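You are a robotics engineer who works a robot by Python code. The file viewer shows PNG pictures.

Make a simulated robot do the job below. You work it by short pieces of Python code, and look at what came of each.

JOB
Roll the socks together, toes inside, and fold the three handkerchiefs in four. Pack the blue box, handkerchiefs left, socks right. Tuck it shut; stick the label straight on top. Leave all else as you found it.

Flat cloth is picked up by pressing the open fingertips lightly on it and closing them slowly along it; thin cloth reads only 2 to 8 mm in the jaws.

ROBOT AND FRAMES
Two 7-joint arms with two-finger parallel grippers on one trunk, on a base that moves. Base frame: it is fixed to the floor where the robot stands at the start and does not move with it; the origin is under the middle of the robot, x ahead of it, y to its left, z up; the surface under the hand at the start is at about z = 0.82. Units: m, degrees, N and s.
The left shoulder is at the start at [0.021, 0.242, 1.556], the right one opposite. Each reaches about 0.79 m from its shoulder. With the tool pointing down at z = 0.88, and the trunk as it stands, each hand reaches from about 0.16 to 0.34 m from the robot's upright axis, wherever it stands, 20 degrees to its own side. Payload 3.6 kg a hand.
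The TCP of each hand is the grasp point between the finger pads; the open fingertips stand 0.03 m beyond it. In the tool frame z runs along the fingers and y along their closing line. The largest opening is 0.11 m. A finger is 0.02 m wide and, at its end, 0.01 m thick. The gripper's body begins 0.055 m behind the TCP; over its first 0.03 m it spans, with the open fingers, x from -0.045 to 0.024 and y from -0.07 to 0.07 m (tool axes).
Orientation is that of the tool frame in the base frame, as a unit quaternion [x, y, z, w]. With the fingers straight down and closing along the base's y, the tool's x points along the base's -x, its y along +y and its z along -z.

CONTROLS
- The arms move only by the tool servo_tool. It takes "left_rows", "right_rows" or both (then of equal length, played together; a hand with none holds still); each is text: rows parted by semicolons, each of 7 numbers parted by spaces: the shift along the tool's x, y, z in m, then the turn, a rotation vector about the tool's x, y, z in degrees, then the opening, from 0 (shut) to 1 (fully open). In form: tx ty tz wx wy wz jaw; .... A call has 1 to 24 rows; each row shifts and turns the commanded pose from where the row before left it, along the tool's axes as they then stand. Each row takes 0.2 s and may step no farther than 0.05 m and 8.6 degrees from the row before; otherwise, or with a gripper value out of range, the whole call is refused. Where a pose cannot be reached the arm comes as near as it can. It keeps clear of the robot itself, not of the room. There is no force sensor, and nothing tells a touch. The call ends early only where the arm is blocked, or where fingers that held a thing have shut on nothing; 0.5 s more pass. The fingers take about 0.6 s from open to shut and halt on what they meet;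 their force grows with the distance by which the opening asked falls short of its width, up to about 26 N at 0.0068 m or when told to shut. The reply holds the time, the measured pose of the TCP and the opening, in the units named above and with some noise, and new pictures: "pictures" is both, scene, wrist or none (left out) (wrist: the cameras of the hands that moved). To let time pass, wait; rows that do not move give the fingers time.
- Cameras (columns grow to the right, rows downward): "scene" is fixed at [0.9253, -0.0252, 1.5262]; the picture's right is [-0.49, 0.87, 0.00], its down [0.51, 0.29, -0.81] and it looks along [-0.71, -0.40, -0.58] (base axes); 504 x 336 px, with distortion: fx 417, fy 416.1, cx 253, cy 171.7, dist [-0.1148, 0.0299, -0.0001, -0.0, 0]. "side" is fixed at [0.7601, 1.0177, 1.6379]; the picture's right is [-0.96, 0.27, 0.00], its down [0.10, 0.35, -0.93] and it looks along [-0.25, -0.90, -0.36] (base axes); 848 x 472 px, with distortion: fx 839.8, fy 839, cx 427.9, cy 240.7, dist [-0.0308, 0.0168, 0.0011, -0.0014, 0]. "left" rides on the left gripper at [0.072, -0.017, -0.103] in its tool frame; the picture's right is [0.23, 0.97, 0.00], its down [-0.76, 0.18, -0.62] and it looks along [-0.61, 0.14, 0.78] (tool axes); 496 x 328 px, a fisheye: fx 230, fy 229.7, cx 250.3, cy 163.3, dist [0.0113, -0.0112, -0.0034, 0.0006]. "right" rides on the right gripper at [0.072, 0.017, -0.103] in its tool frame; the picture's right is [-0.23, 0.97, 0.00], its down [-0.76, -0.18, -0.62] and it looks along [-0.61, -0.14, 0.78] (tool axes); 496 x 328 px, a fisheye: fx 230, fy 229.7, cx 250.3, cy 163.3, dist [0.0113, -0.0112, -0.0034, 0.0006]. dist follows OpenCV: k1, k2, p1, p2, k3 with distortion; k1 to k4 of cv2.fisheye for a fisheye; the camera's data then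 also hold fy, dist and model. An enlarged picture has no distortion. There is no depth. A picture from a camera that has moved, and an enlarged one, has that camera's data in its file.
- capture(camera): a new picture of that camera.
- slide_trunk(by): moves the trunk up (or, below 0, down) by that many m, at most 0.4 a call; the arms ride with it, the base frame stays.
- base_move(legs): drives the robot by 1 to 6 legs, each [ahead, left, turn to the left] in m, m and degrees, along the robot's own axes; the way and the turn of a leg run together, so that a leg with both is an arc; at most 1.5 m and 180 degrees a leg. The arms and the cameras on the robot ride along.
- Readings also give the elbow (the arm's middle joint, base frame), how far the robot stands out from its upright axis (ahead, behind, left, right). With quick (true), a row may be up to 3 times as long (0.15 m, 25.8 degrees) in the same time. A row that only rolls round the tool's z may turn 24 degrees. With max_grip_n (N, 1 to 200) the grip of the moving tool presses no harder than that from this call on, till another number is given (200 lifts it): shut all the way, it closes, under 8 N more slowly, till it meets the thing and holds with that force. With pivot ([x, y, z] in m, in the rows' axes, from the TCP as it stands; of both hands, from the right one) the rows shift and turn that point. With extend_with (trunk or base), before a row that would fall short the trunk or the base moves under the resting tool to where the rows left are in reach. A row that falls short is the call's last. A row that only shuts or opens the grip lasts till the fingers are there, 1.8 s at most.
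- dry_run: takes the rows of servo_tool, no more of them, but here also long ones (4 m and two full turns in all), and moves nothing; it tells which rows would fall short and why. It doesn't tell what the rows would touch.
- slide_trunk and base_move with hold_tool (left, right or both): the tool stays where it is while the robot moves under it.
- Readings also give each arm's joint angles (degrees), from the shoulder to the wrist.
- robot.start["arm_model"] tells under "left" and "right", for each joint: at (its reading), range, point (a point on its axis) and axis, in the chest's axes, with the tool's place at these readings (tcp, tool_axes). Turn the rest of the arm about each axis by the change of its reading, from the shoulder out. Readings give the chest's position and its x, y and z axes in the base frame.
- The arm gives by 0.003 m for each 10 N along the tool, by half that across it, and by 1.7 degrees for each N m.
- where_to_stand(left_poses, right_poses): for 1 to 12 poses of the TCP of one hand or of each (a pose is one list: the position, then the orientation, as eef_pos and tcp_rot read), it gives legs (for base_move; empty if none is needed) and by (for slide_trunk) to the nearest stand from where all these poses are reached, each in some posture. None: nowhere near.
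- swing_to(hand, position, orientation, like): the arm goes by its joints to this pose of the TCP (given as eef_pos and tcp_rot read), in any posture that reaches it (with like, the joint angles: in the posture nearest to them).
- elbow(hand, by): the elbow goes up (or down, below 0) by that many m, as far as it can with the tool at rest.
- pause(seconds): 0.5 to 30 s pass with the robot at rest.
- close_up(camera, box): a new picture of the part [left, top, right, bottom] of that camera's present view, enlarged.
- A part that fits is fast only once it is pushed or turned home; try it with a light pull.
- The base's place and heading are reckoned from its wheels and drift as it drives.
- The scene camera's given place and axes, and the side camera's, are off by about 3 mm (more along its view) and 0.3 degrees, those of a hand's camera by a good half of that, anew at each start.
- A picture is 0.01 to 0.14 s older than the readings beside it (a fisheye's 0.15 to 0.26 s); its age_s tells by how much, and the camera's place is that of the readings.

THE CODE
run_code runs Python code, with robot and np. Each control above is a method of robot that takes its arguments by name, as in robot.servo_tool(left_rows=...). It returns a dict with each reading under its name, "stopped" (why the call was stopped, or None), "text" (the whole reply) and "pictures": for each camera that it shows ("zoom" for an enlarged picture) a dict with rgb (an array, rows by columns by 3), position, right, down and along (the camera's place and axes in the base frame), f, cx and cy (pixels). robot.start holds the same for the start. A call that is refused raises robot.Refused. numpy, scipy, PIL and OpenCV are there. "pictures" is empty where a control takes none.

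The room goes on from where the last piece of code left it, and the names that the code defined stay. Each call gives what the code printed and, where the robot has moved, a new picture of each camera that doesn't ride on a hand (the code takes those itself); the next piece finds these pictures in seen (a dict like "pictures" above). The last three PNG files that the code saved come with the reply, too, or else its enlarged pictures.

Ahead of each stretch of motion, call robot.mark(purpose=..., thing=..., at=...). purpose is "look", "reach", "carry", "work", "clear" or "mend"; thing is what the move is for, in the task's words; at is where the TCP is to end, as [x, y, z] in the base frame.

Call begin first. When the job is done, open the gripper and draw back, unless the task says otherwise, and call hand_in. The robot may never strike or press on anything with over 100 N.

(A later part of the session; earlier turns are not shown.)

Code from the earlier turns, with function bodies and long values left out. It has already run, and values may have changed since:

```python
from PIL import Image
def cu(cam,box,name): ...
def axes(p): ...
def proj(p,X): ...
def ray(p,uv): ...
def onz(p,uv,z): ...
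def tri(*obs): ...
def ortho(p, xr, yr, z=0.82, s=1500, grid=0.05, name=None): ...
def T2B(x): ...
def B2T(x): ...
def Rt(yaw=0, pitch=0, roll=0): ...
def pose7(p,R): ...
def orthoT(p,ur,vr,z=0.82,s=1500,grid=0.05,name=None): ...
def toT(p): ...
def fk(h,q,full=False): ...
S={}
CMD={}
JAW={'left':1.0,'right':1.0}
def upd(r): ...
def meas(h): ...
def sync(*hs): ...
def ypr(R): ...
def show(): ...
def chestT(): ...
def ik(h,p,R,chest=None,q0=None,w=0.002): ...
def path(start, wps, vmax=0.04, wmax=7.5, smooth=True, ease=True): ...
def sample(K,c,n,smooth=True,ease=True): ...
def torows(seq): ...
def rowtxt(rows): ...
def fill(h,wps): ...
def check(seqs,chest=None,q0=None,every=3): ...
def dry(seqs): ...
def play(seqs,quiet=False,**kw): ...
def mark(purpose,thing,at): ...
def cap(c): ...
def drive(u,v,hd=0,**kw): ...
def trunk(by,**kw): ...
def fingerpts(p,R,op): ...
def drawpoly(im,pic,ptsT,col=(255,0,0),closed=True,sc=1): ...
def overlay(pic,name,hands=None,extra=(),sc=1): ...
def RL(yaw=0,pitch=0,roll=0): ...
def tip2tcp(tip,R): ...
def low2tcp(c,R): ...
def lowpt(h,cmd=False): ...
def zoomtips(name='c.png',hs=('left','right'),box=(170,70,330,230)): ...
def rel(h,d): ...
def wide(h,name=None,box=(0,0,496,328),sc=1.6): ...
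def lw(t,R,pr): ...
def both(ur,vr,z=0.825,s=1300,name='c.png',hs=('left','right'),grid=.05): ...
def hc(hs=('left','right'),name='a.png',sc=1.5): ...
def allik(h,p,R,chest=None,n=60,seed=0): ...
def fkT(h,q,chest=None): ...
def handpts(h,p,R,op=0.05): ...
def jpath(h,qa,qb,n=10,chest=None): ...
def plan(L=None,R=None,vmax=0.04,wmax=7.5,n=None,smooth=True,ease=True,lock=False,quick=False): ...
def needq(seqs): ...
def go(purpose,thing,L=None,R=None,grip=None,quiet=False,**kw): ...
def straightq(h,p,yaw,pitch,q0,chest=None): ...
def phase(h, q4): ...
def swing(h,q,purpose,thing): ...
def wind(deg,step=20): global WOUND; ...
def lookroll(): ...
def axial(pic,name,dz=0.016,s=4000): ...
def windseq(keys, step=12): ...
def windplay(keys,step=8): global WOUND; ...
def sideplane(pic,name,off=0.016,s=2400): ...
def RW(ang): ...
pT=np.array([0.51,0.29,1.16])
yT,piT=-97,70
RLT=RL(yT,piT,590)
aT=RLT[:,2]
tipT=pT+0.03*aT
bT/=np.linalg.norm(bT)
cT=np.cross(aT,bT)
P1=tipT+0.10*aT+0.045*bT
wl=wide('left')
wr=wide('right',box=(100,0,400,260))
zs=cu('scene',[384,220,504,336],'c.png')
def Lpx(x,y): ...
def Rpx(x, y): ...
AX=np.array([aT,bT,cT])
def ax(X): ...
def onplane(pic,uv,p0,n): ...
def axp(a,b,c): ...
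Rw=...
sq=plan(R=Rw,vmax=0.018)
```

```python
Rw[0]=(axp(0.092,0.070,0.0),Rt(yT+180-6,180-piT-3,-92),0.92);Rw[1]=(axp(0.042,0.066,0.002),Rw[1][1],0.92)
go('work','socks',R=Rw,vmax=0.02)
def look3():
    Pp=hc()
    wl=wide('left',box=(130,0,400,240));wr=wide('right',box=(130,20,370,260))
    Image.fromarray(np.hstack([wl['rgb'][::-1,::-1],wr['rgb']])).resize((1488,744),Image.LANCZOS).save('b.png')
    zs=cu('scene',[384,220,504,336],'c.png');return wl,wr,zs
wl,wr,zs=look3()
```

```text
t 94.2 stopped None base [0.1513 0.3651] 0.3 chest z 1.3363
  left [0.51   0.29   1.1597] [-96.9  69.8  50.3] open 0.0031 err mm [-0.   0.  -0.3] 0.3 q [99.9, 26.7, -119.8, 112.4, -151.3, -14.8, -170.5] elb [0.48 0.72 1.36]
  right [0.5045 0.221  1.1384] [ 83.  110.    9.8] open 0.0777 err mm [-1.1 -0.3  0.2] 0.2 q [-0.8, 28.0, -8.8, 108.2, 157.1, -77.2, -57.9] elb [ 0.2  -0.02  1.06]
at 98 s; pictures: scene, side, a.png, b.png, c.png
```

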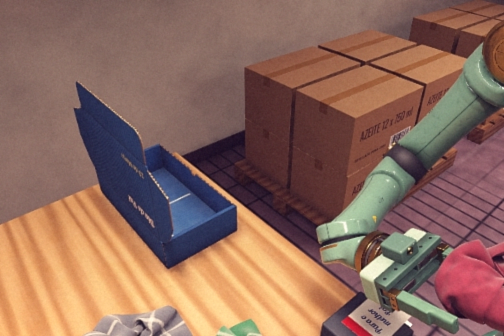

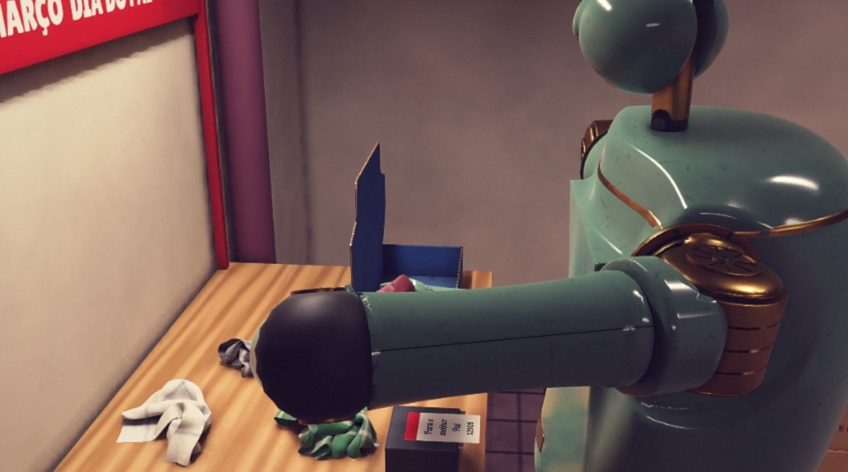

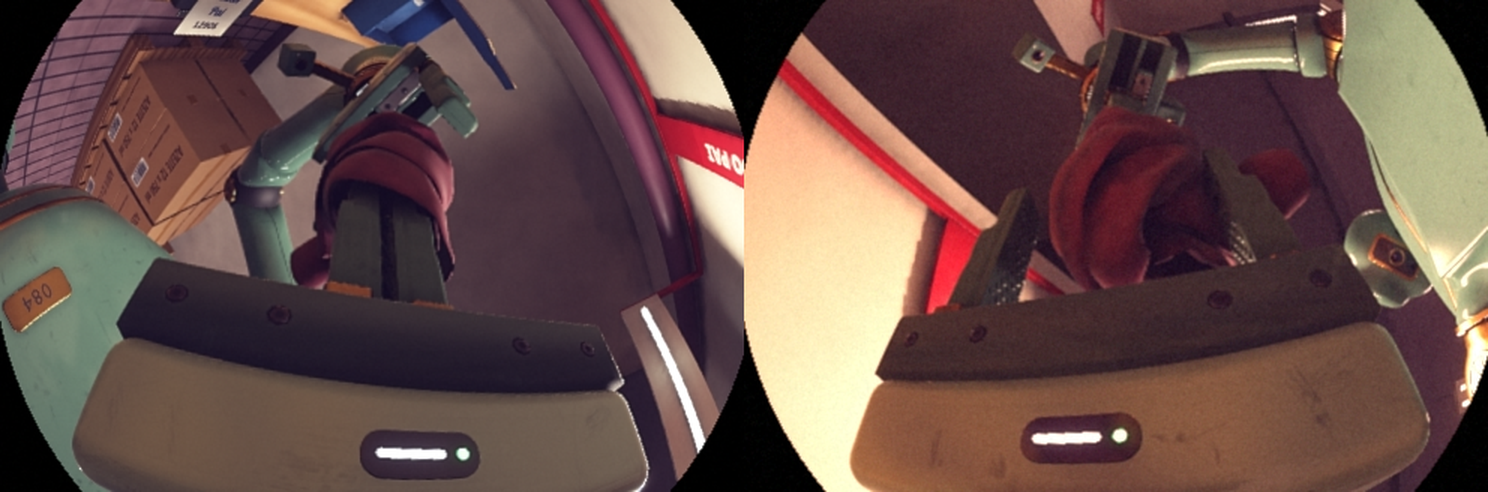

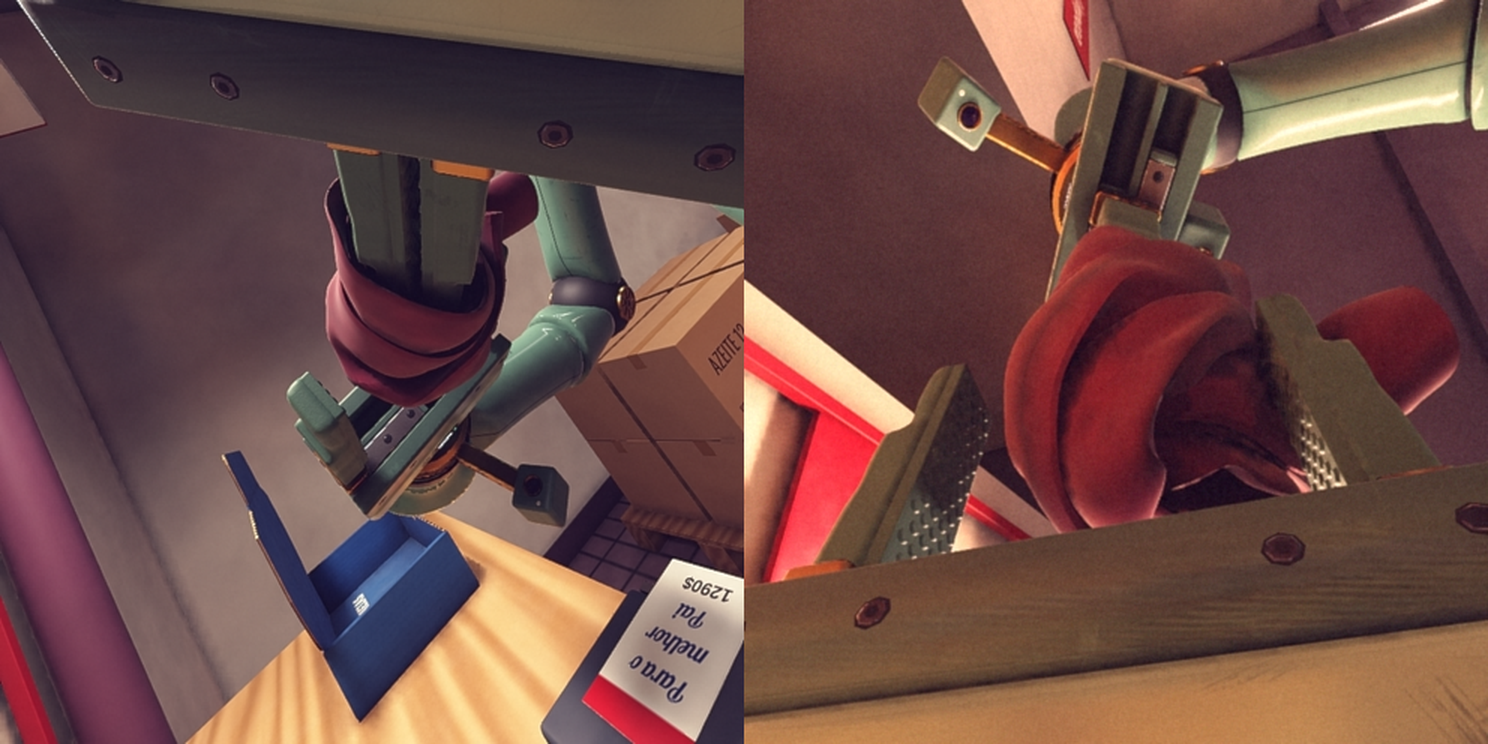

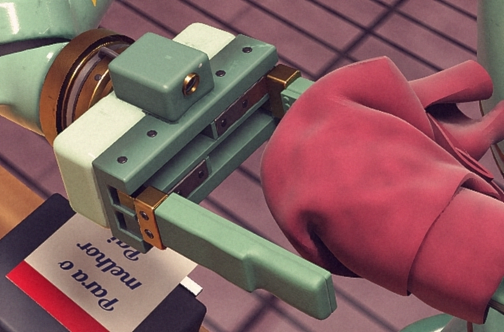

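```python
z1=wide('left','a.png',box=(185,110,265,205));z2=wide('right','b.png',box=(270,60,400,200))
z3=cu('scene',[460,232,504,290],'c.png');Image.fromarray(z3['rgb']).resize((1008,664),Image.LANCZOS).save('c.png')
```

```text
at 98 s; pictures: a.png, b.png, c.png
```

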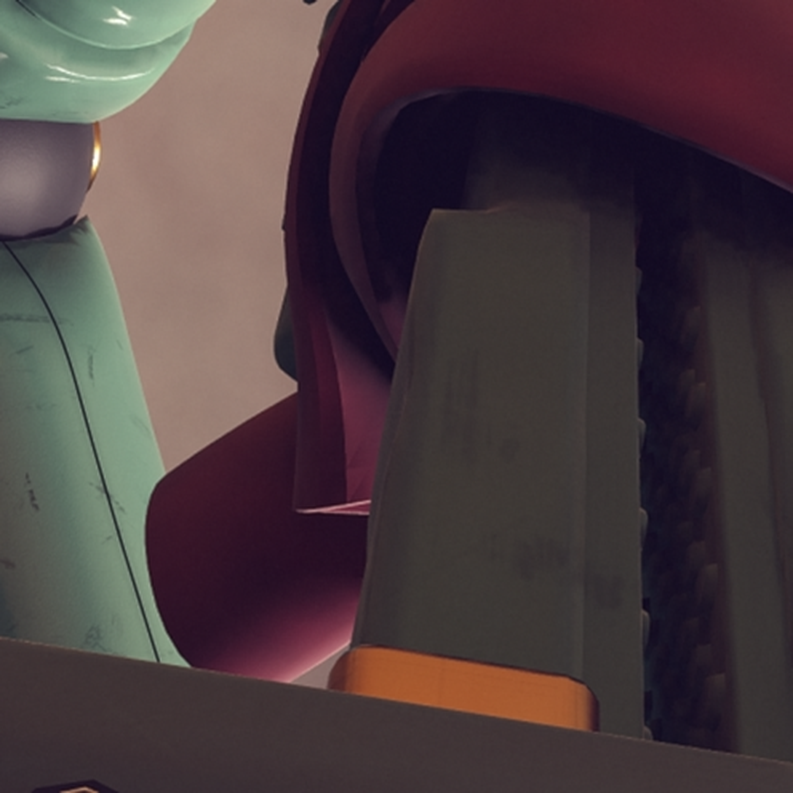

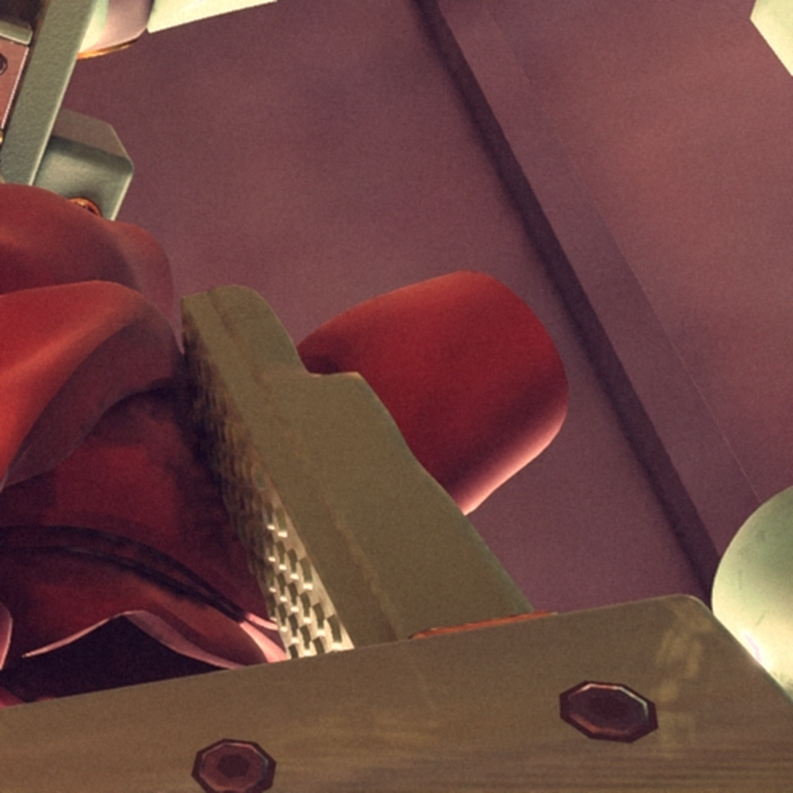

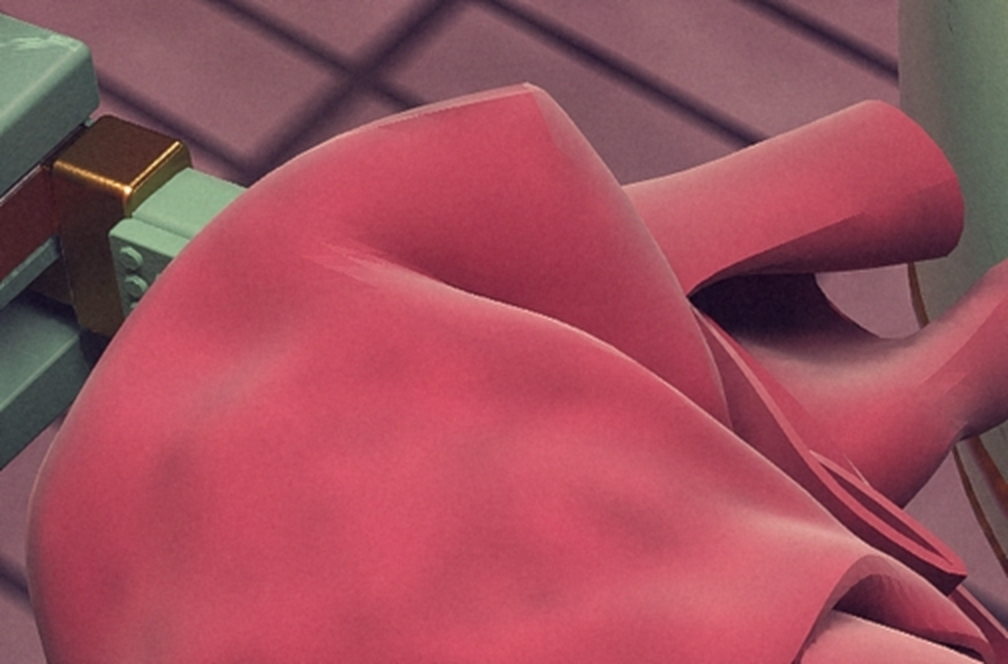

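```python
go('work','socks',R=[(axp(0.036,0.002,0.003),RW(198),0.62),(axp(0.035,0.001,0.003),RW(202),0.0)],n=7,ease=False,grip=12)
wl,wr,zs=look3()
```

```text
t 100.0 stopped None base [0.1513 0.3651] 0.3 chest z 1.3361
  left [0.5115 0.2908 1.1595] [-96.5  69.7  50.2] open 0.0033 err mm [ 1.5  0.8 -0.5] 0.6 q [100.0, 26.8, -119.8, 112.4, -151.3, -14.6, -170.5] elb [0.48 0.72 1.36]
  right [0.5017 0.2285 1.1404] [ 83.3 109.9  21.5] open 0.0499 err mm [-1.7  0.2 -0.2] 0.5 q [-0.8, 28.7, -10.5, 109.4, 156.7, -74.9, -47.5] elb [ 0.2  -0.03  1.06]
at 104 s; pictures: scene, side, a.png, b.png, c.png
```

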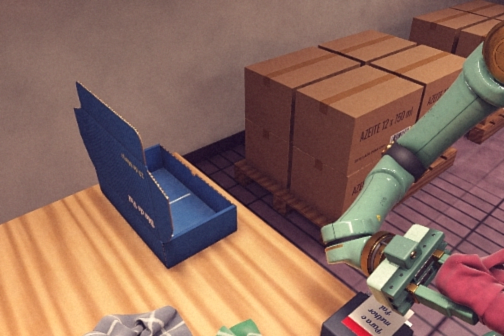

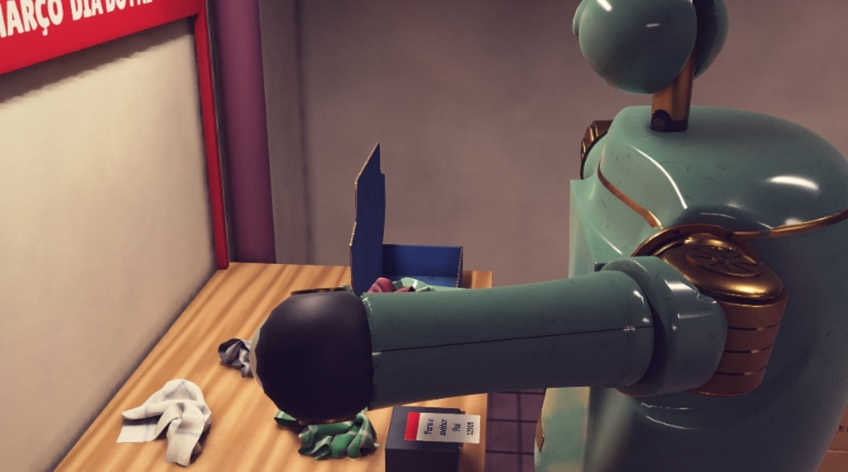

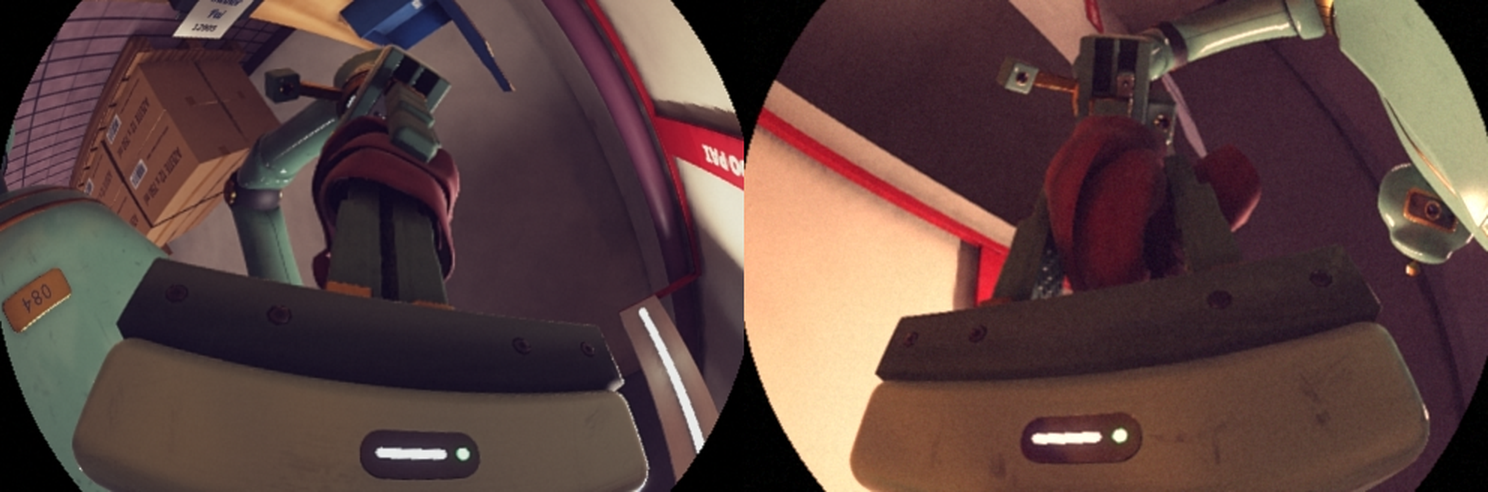

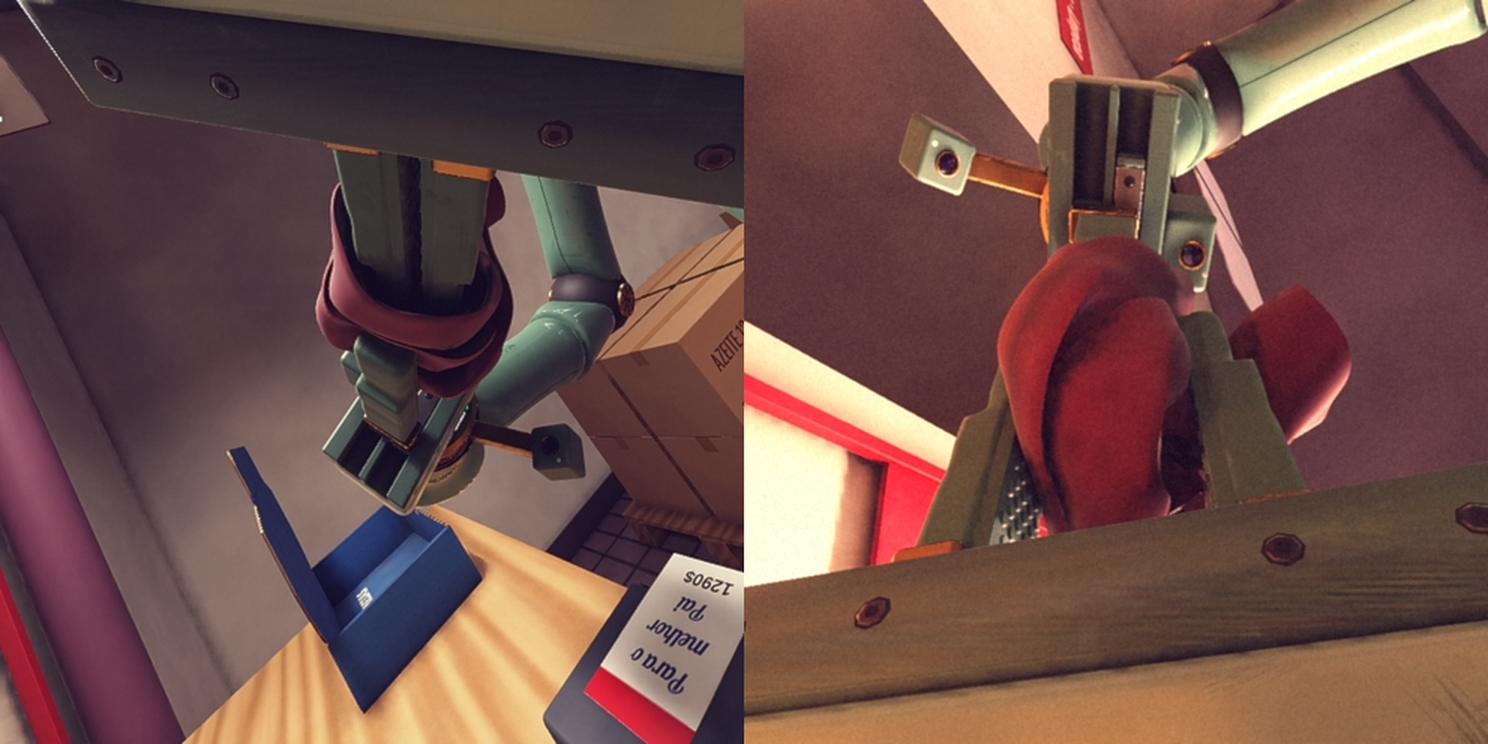

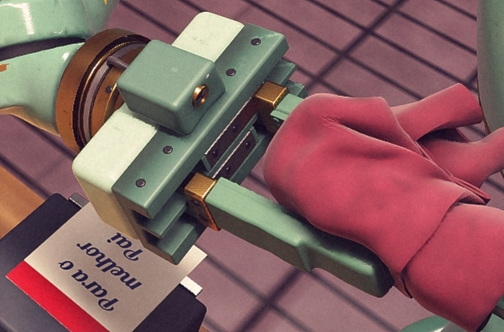

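```python
p0=CMD['left'][0]
go('clear','socks',L=[(None,None,0.11)],n=2,ease=False,grip=200,quiet=True)
go('clear','socks',L=[(p0-0.035*aT,None,0.11),(p0-0.085*aT,None,0.11)],vmax=0.012)
wl,wr,zs=look3()
```

```text
t 110.4 stopped None base [0.1513 0.3651] 0.3 chest z 1.3361
  left [0.5191 0.3685 1.1889] [-97.   69.6  50.4] open 0.0122 err mm [-0.6 -0.8 -0.2] 0.6 q [111.1, 38.1, -128.5, 117.0, -152.2, -27.0, -163.2] elb [0.44 0.78 1.4 ]
  right [0.503  0.2283 1.1408] [ 82.9 110.1  22. ] open 0.0266 err mm [-0.4  0.1  0.2] 0.2 q [-0.7, 28.5, -10.5, 109.3, 156.6, -74.6, -47.3] elb [ 0.2  -0.03  1.06]
at 114 s; pictures: scene, side, a.png, b.png, c.png
```

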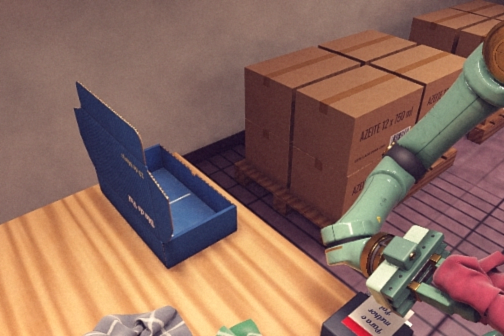

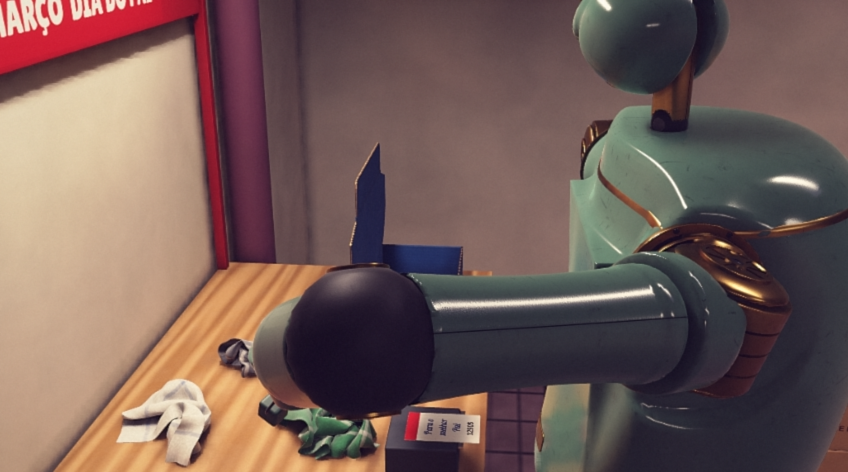

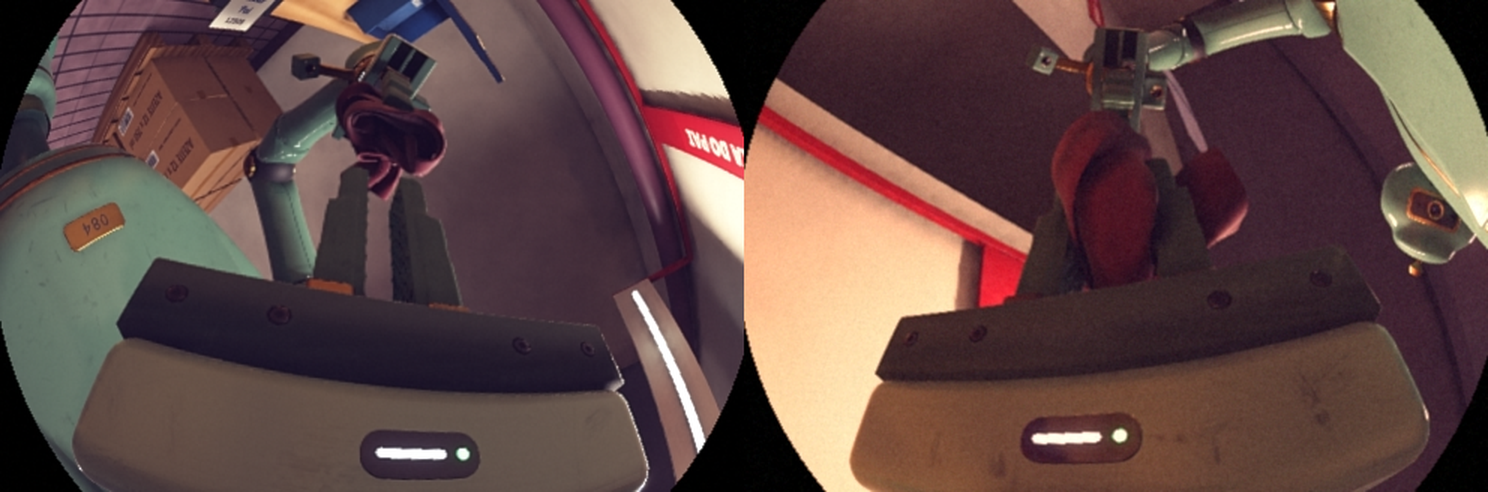

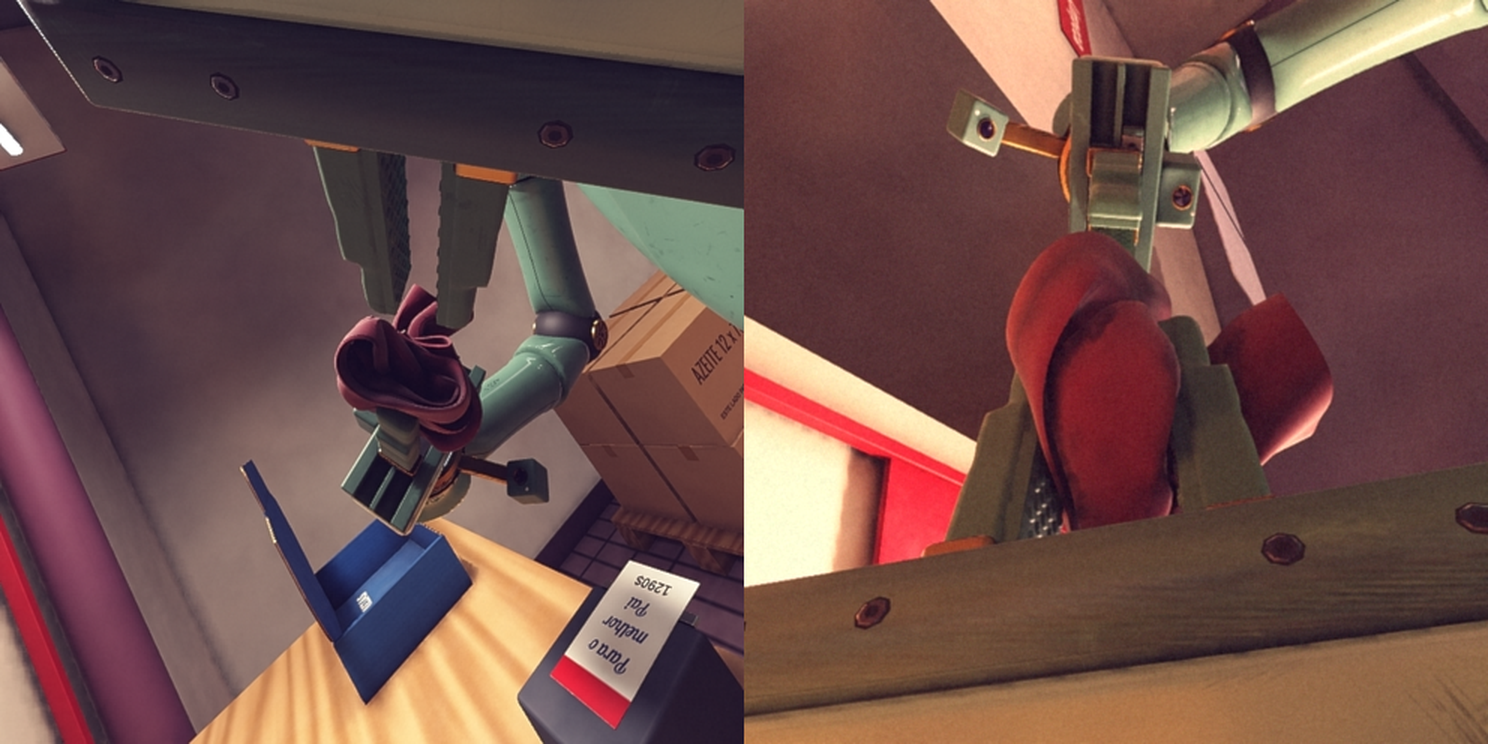

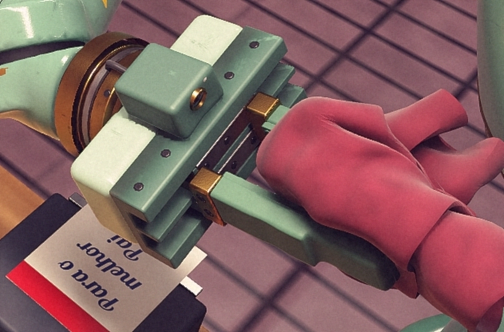

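```python
z1=wide('left',None,box=(215,45,305,140))
im=np.clip((z1['rgb'][::-1,::-1]/255.)**0.55*255,0,255).astype(np.uint8);Image.fromarray(im).resize((992,992),Image.LANCZOS).save('a.png')
```

```text
at 116 s; pictures: a.png
```

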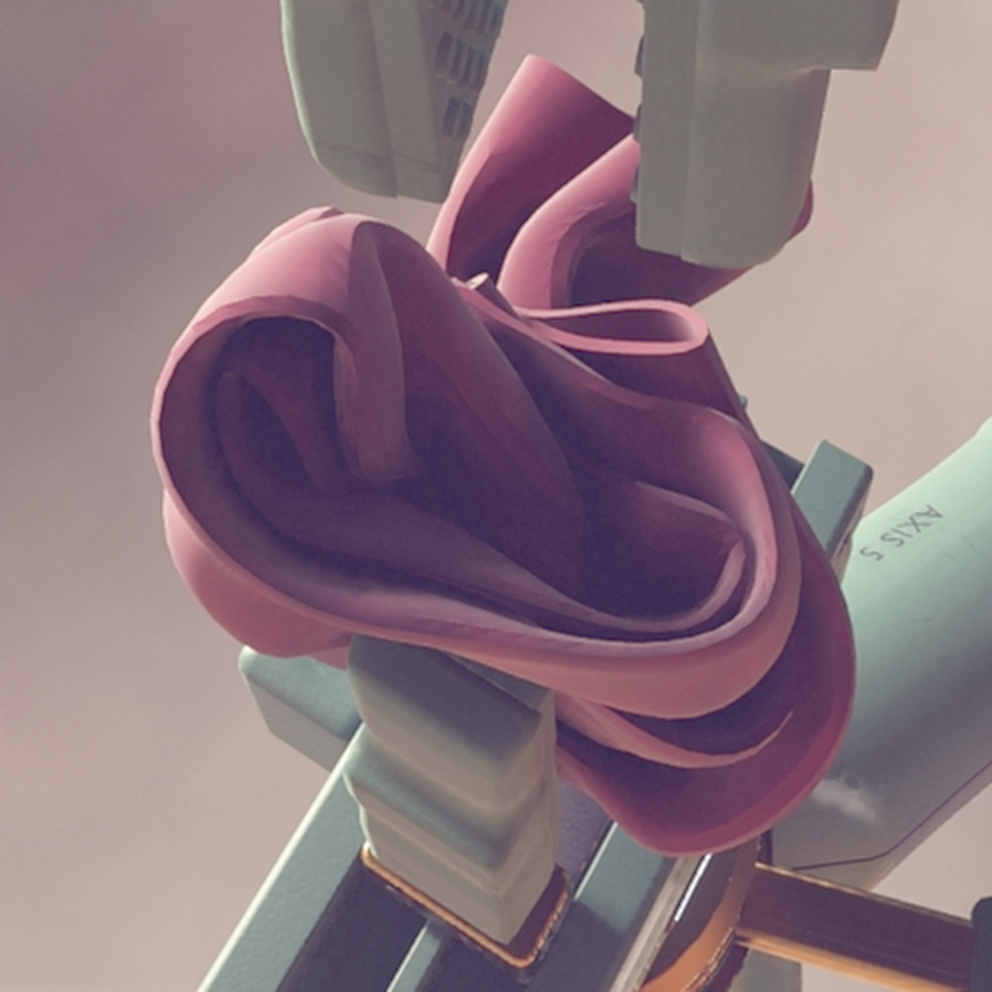

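```python
qs_,e,el=ik('left',[0.56,0.53,1.10],RL(-25,20),None,[70,35,-90,100,70,-80,-60]);print(qs_,e,el)
jpath('left',S['left_joint angles'],qs_,8)
def RD(ang,yaw=78,pit=50): return Rt(yaw,pit,ang-180)
tipD=np.array([0.445,0.315,0.858])
Rw=[([0.48,0.235,1.06],RD(290,81,88)),(tip2tcp(tipD+[-0.025,0.012,0.055],RD(385)),RD(385)),(tip2tcp(tipD,RD(402)),RD(402))]
sq=plan(R=Rw);qq=check(sq,every=5);dry(sq)
H=handpts('right',*sq['right'][-1][:2],0.05);print(H[:,2].min(),H[:,0].min(),H[H[:,1]<0.19][:,2].min())
```

```text
[  83.6934   51.7086  -91.545   127.2082   90.2124  -88.3002 -100.5702] 7.422038513341923e-05 [0.4029 0.8289 1.3007]
[ 111.   38. -128.  117. -152.  -27. -163.] [0.519 0.369 1.19 ] [-97.   69.6  50.4] minz 1.135 minu 0.464 elb [0.44 0.78 1.4 ]
[ 108.   40. -124.  118. -122.  -35. -155.] [0.521 0.352 1.248] [-93.8  87.4  19.2] minz 1.145 minu 0.451 elb [0.44 0.78 1.39]
[ 104.   42. -119.  120.  -92.  -42. -148.] [0.554 0.356 1.301] [-82.2 103.  -12.5] minz 1.175 minu 0.467 elb [0.44 0.79 1.37]
[ 101.   43. -115.  121.  -61.  -50. -140.] [0.605 0.382 1.329] [-62.4 111.1 -47.7] minz 1.217 minu 0.468 elb [0.43 0.8  1.36]
[  97.   45. -110.  122.  -31.  -58. -132.] [0.657 0.423 1.319] [-40.1 107.  -82.9] minz 1.219 minu 0.489 elb [0.43 0.8  1.35]
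[  94.   47. -105.  123.   -1.  -65. -124.] [0.688 0.467 1.273] [ -23.2   91.9 -111.6] minz 1.196 minu 0.497 elb [0.42 0.81 1.33]
[  91.   48. -101.  125.   30.  -73. -116.] [0.683 0.504 1.206] [ -13.6   70.1 -133.3] minz 1.161 minu 0.491 elb [0.42 0.82 1.32]
[  87.   50.  -96.  126.   60.  -81. -108.] [0.637 0.525 1.141] [ -11.3   45.2 -152. ] minz 1.101 minu 0.473 elb [0.41 0.82 1.31]
[  84.   52.  -92.  127.   90.  -88. -101.] [0.56 0.53 1.1 ] [ -25.   20. -180.] minz 1.068 minu 0.46 elb [0.4  0.83 1.3 ]
right 0 [0.503 0.228 1.141] [ -1.  28. -10. 109. 157. -75. -47.] 0.0001 [ 0.2  -0.03  1.06]
right 5 [0.498 0.229 1.114] [ -3.  38. -17. 112. 154. -60. -25.] 0.0 [ 0.19 -0.07  1.08]
right 10 [0.487 0.233 1.079] [  2.  50. -30. 114. 154. -49.   3.] 0.0 [ 0.21 -0.11  1.12]
right 15 [0.47  0.242 1.042] [  7.  57. -45. 118. 149. -32.  30.] 0.0001 [ 0.23 -0.13  1.15]
right 20 [0.439 0.276 1.003] [ 43.  61. -95. 127. 138.   7.  58.] 0.0001 [ 0.3  -0.14  1.2 ]
right 25 [0.416 0.303 0.95 ] [  67.   46. -125.  124.  154.   25.   80.] 0.0002 [ 0.39 -0.09  1.22]
right 29 [0.44  0.293 0.877] [  59.   42. -121.  107.  156.   12.  108.] 0.0001 [ 0.39 -0.07  1.19]
right worst 0.0002
DRY: every row is in reach
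0.8343667479648329 0.360783166448773 0.8952326953813903
at 119 s; pictures: scene, side
```

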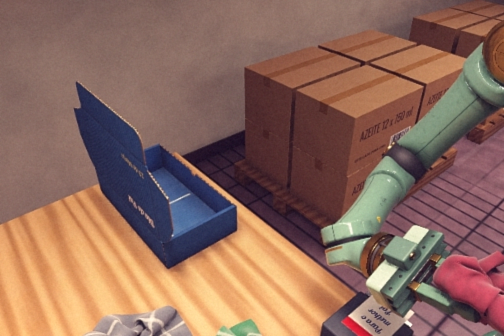

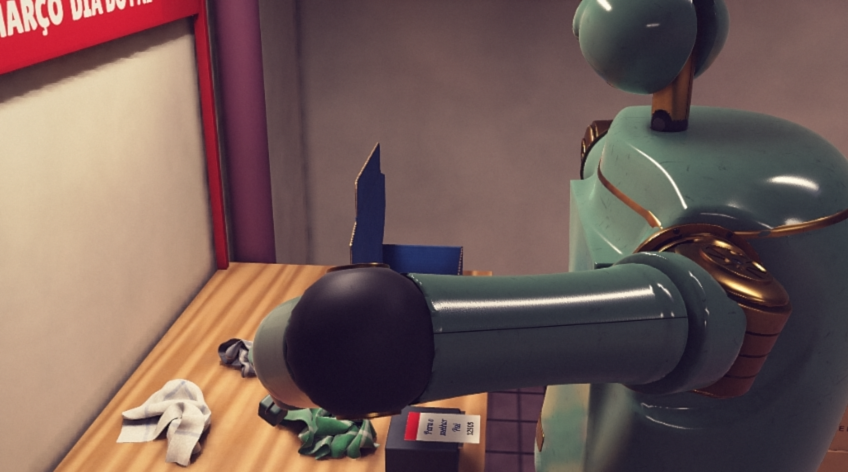

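```python
qs_,e,el=ik('left',[0.56,0.50,1.10],RL(-60,38,10),None,[90,40,-108,112,70,-45,-130]);print(qs_,e,el)
jpath('left',S['left_joint angles'],qs_,6)
swing('left',qs_,'clear','socks')
```

```text
[ 101.3996   55.9339 -118.2827  126.3911   79.0062  -38.6576 -161.3644] 0.00014742434632283315 [0.3854 0.8461 1.3514]
[ 111.   38. -128.  117. -152.  -27. -163.] [0.519 0.369 1.19 ] [-97.   69.6  50.4] minz 1.135 minu 0.464 elb [0.44 0.78 1.4 ]
[ 109.   41. -127.  119. -114.  -29. -163.] [0.548 0.366 1.233] [-85.9  83.8  16.8] minz 1.138 minu 0.467 elb [0.43 0.79 1.39]
[ 108.   44. -125.  120.  -75.  -31. -163.] [0.596 0.387 1.252] [-69.   89.9 -18.2] minz 1.157 minu 0.487 elb [0.43 0.8  1.38]
[ 106.   47. -123.  122.  -37.  -33. -162.] [0.639 0.425 1.235] [-51.7  85.  -53.2] minz 1.17 minu 0.477 elb [0.42 0.81 1.37]
[ 105.   50. -122.  123.    2.  -35. -162.] [0.652 0.466 1.188] [-40.3  70.7 -86.4] minz 1.139 minu 0.486 elb [0.41 0.83 1.37]
[ 103.   53. -120.  125.   40.  -37. -162.] [0.623 0.495 1.133] [ -40.3   52.1 -121.5] minz 1.087 minu 0.475 elb [0.4  0.84 1.36]
[ 101.   56. -118.  126.   79.  -39. -161.] [0.56 0.5  1.1 ] [ -59.9   38.  -170. ] minz 1.067 minu 0.457 elb [0.39 0.85 1.35]
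t 124.2 stopped None base [0.1513 0.3651] 0.3 chest z 1.3368
  left [0.5602 0.4997 1.0996] [ -59.8   38.3 -170.1] open 0.0122 err mm [ 0.2 -0.2 -0.4] 0.4 q [101.1, 56.1, -118.3, 126.5, 78.2, -38.3, -161.0] elb [0.38 0.85 1.35]
  right [0.503  0.2284 1.1407] [ 82.9 110.1  22. ] open 0.0266 err mm [-0.4  0.2  0.1] 0.2 q [-0.8, 28.3, -10.4, 109.1, 156.6, -74.8, -47.3] elb [ 0.2  -0.03  1.06]
at 125 s; pictures: scene, side
```

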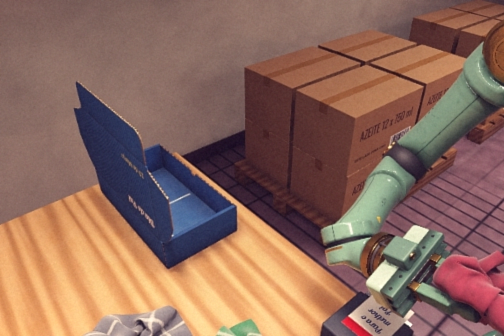

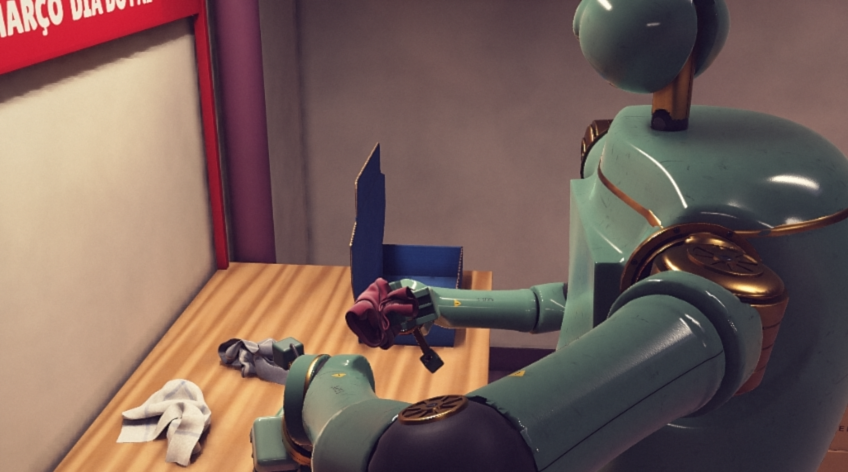

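```python
zsd=cu('side',[325,265,445,360],'c.png')
tipD=np.array([0.45,0.345,0.858])
go('carry','socks',R=[([0.485,0.245,1.06],RD(290,80,88)),(tip2tcp(tipD+[-0.018,0.008,0.05],RD(388,75)),RD(388,75))],L=[(None,None,0.6)],quick=True,grip=12)
Pp=hc()
c=proj(Pp['left'],T2B(tipD+[0,0,0.04]));print(c)
z=wide('left','b.png',box=(float(c[0]-60),max(0,float(c[1]-60)),float(c[0]+60),float(c[1]+60)))
```

```text
t 133.0 stopped None base [0.1513 0.3651] 0.3 chest z 1.336
  left [0.5608 0.5    1.0997] [ -60.    37.8 -170.4] open 0.0651 err mm [0.7 0.2 0.1] 0.5 q [101.6, 55.9, -118.4, 126.3, 79.5, -38.7, -161.3] elb [0.38 0.85 1.35]
  right [0.4258 0.3311 0.9272] [  74.6   49.8 -152.3] open 0.0216 err mm [-0.2  0.3 -0.1] 0.4 q [67.4, 36.8, -126.1, 119.3, 158.1, 29.8, 91.8] elb [ 0.42 -0.05  1.21]
[357.0547 113.7066]
at 135 s; pictures: scene, side, c.png, a.png, b.png
```

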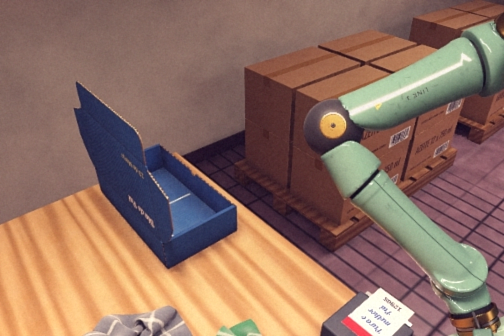

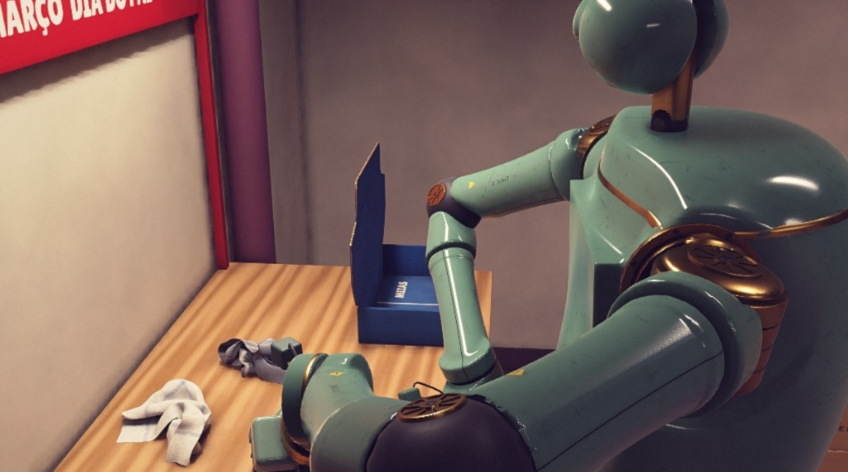

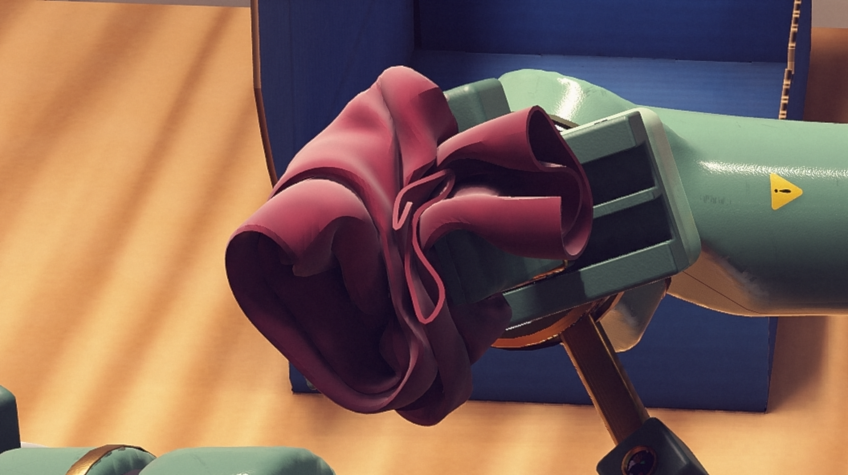

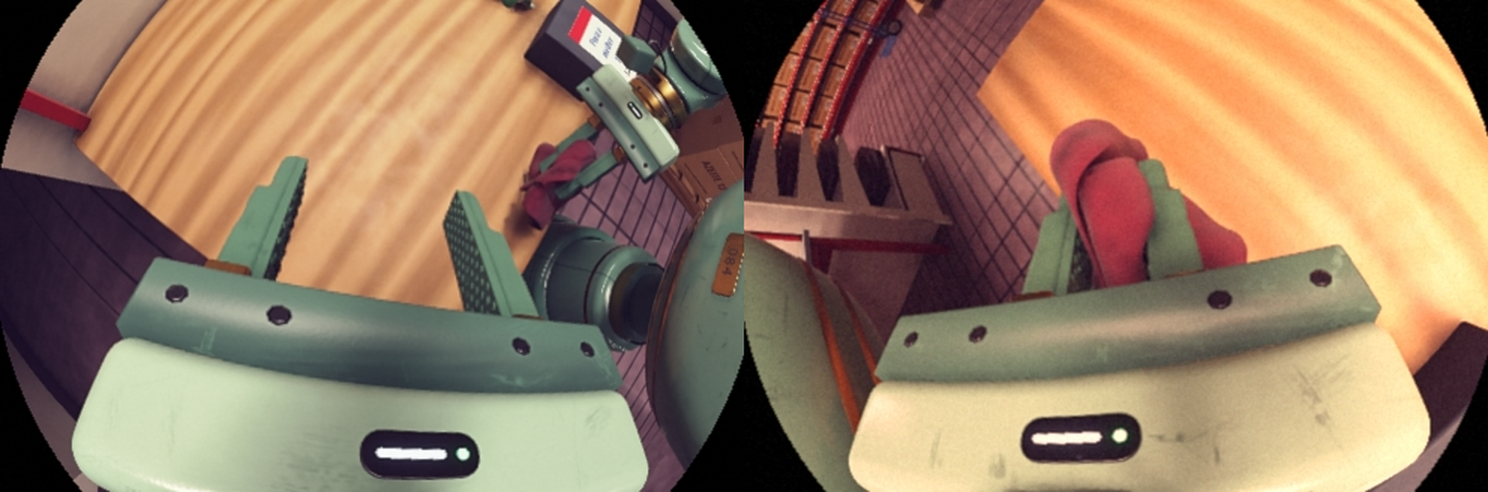

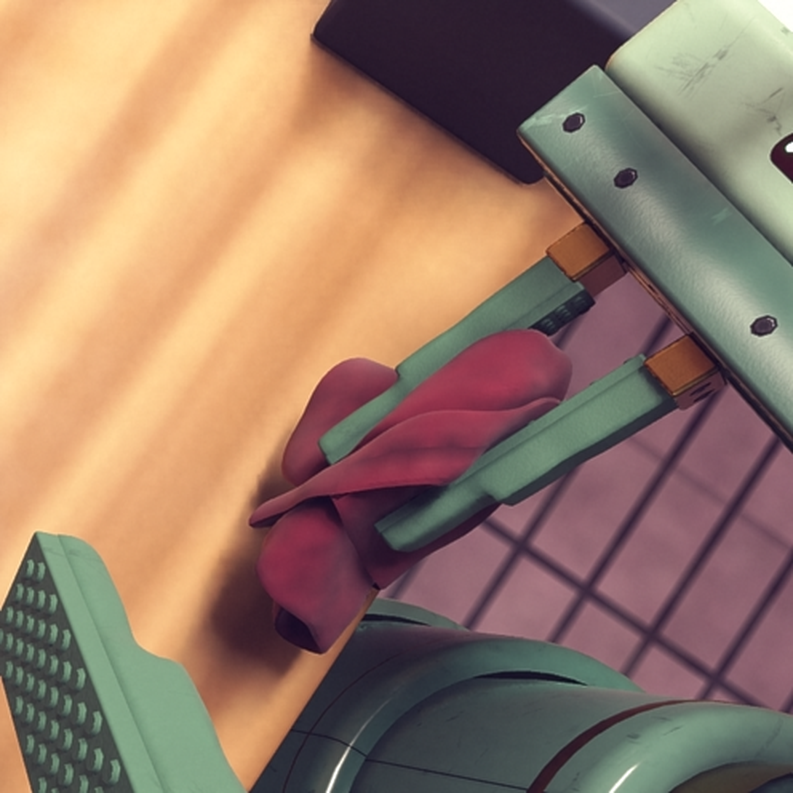

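```python
Rd=RD(402,75,51)
go('carry','socks',R=[(tip2tcp([0.437,0.352,0.876],RD(395,75)),RD(395,75)),(tip2tcp([0.468,0.335,0.858],Rd),Rd)],vmax=0.012,grip=12,quiet=True)
z0=wide('left',None,box=(290,50,410,170))
p0=CMD['right'][0];JAW['right']=0.17
go('clear','socks',R=[(p0+[0.006,-0.002,0.002],None,0.42),(p0+[0.010,-0.003,0.003]-0.02*Rd[:,2],None,0.5),(p0+[0.010,-0.003,0.012]-0.10*Rd[:,2],None,0.5)],vmax=0.015,grip=200)
Pp=hc()
z1=wide('left',None,box=(290,50,410,170))
Image.fromarray(np.hstack([z0['rgb'],z1['rgb']])).resize((1488,744),Image.LANCZOS).save('b.png')
z2=wide('right','c.png',box=(150,60,330,240))
```

```text
t 143.3 stopped None base [0.1513 0.3651] 0.3 chest z 1.3361
  left [0.5608 0.5001 1.0994] [ -60.1   37.8 -170.5] open 0.0651 err mm [ 0.6  0.3 -0.2] 0.6 q [101.5, 55.9, -118.4, 126.3, 79.4, -38.7, -161.3] elb [0.38 0.85 1.35]
  right [0.4515 0.2343 0.9517] [  74.9   50.7 -138.3] open 0.0549 err mm [-0.3 -0.2 -0.1] 0.4 q [76.8, 54.5, -131.4, 121.3, 150.5, 10.2, 119.0] elb [ 0.38 -0.12  1.26]
at 143 s; pictures: scene, side, a.png, b.png, c.png
```

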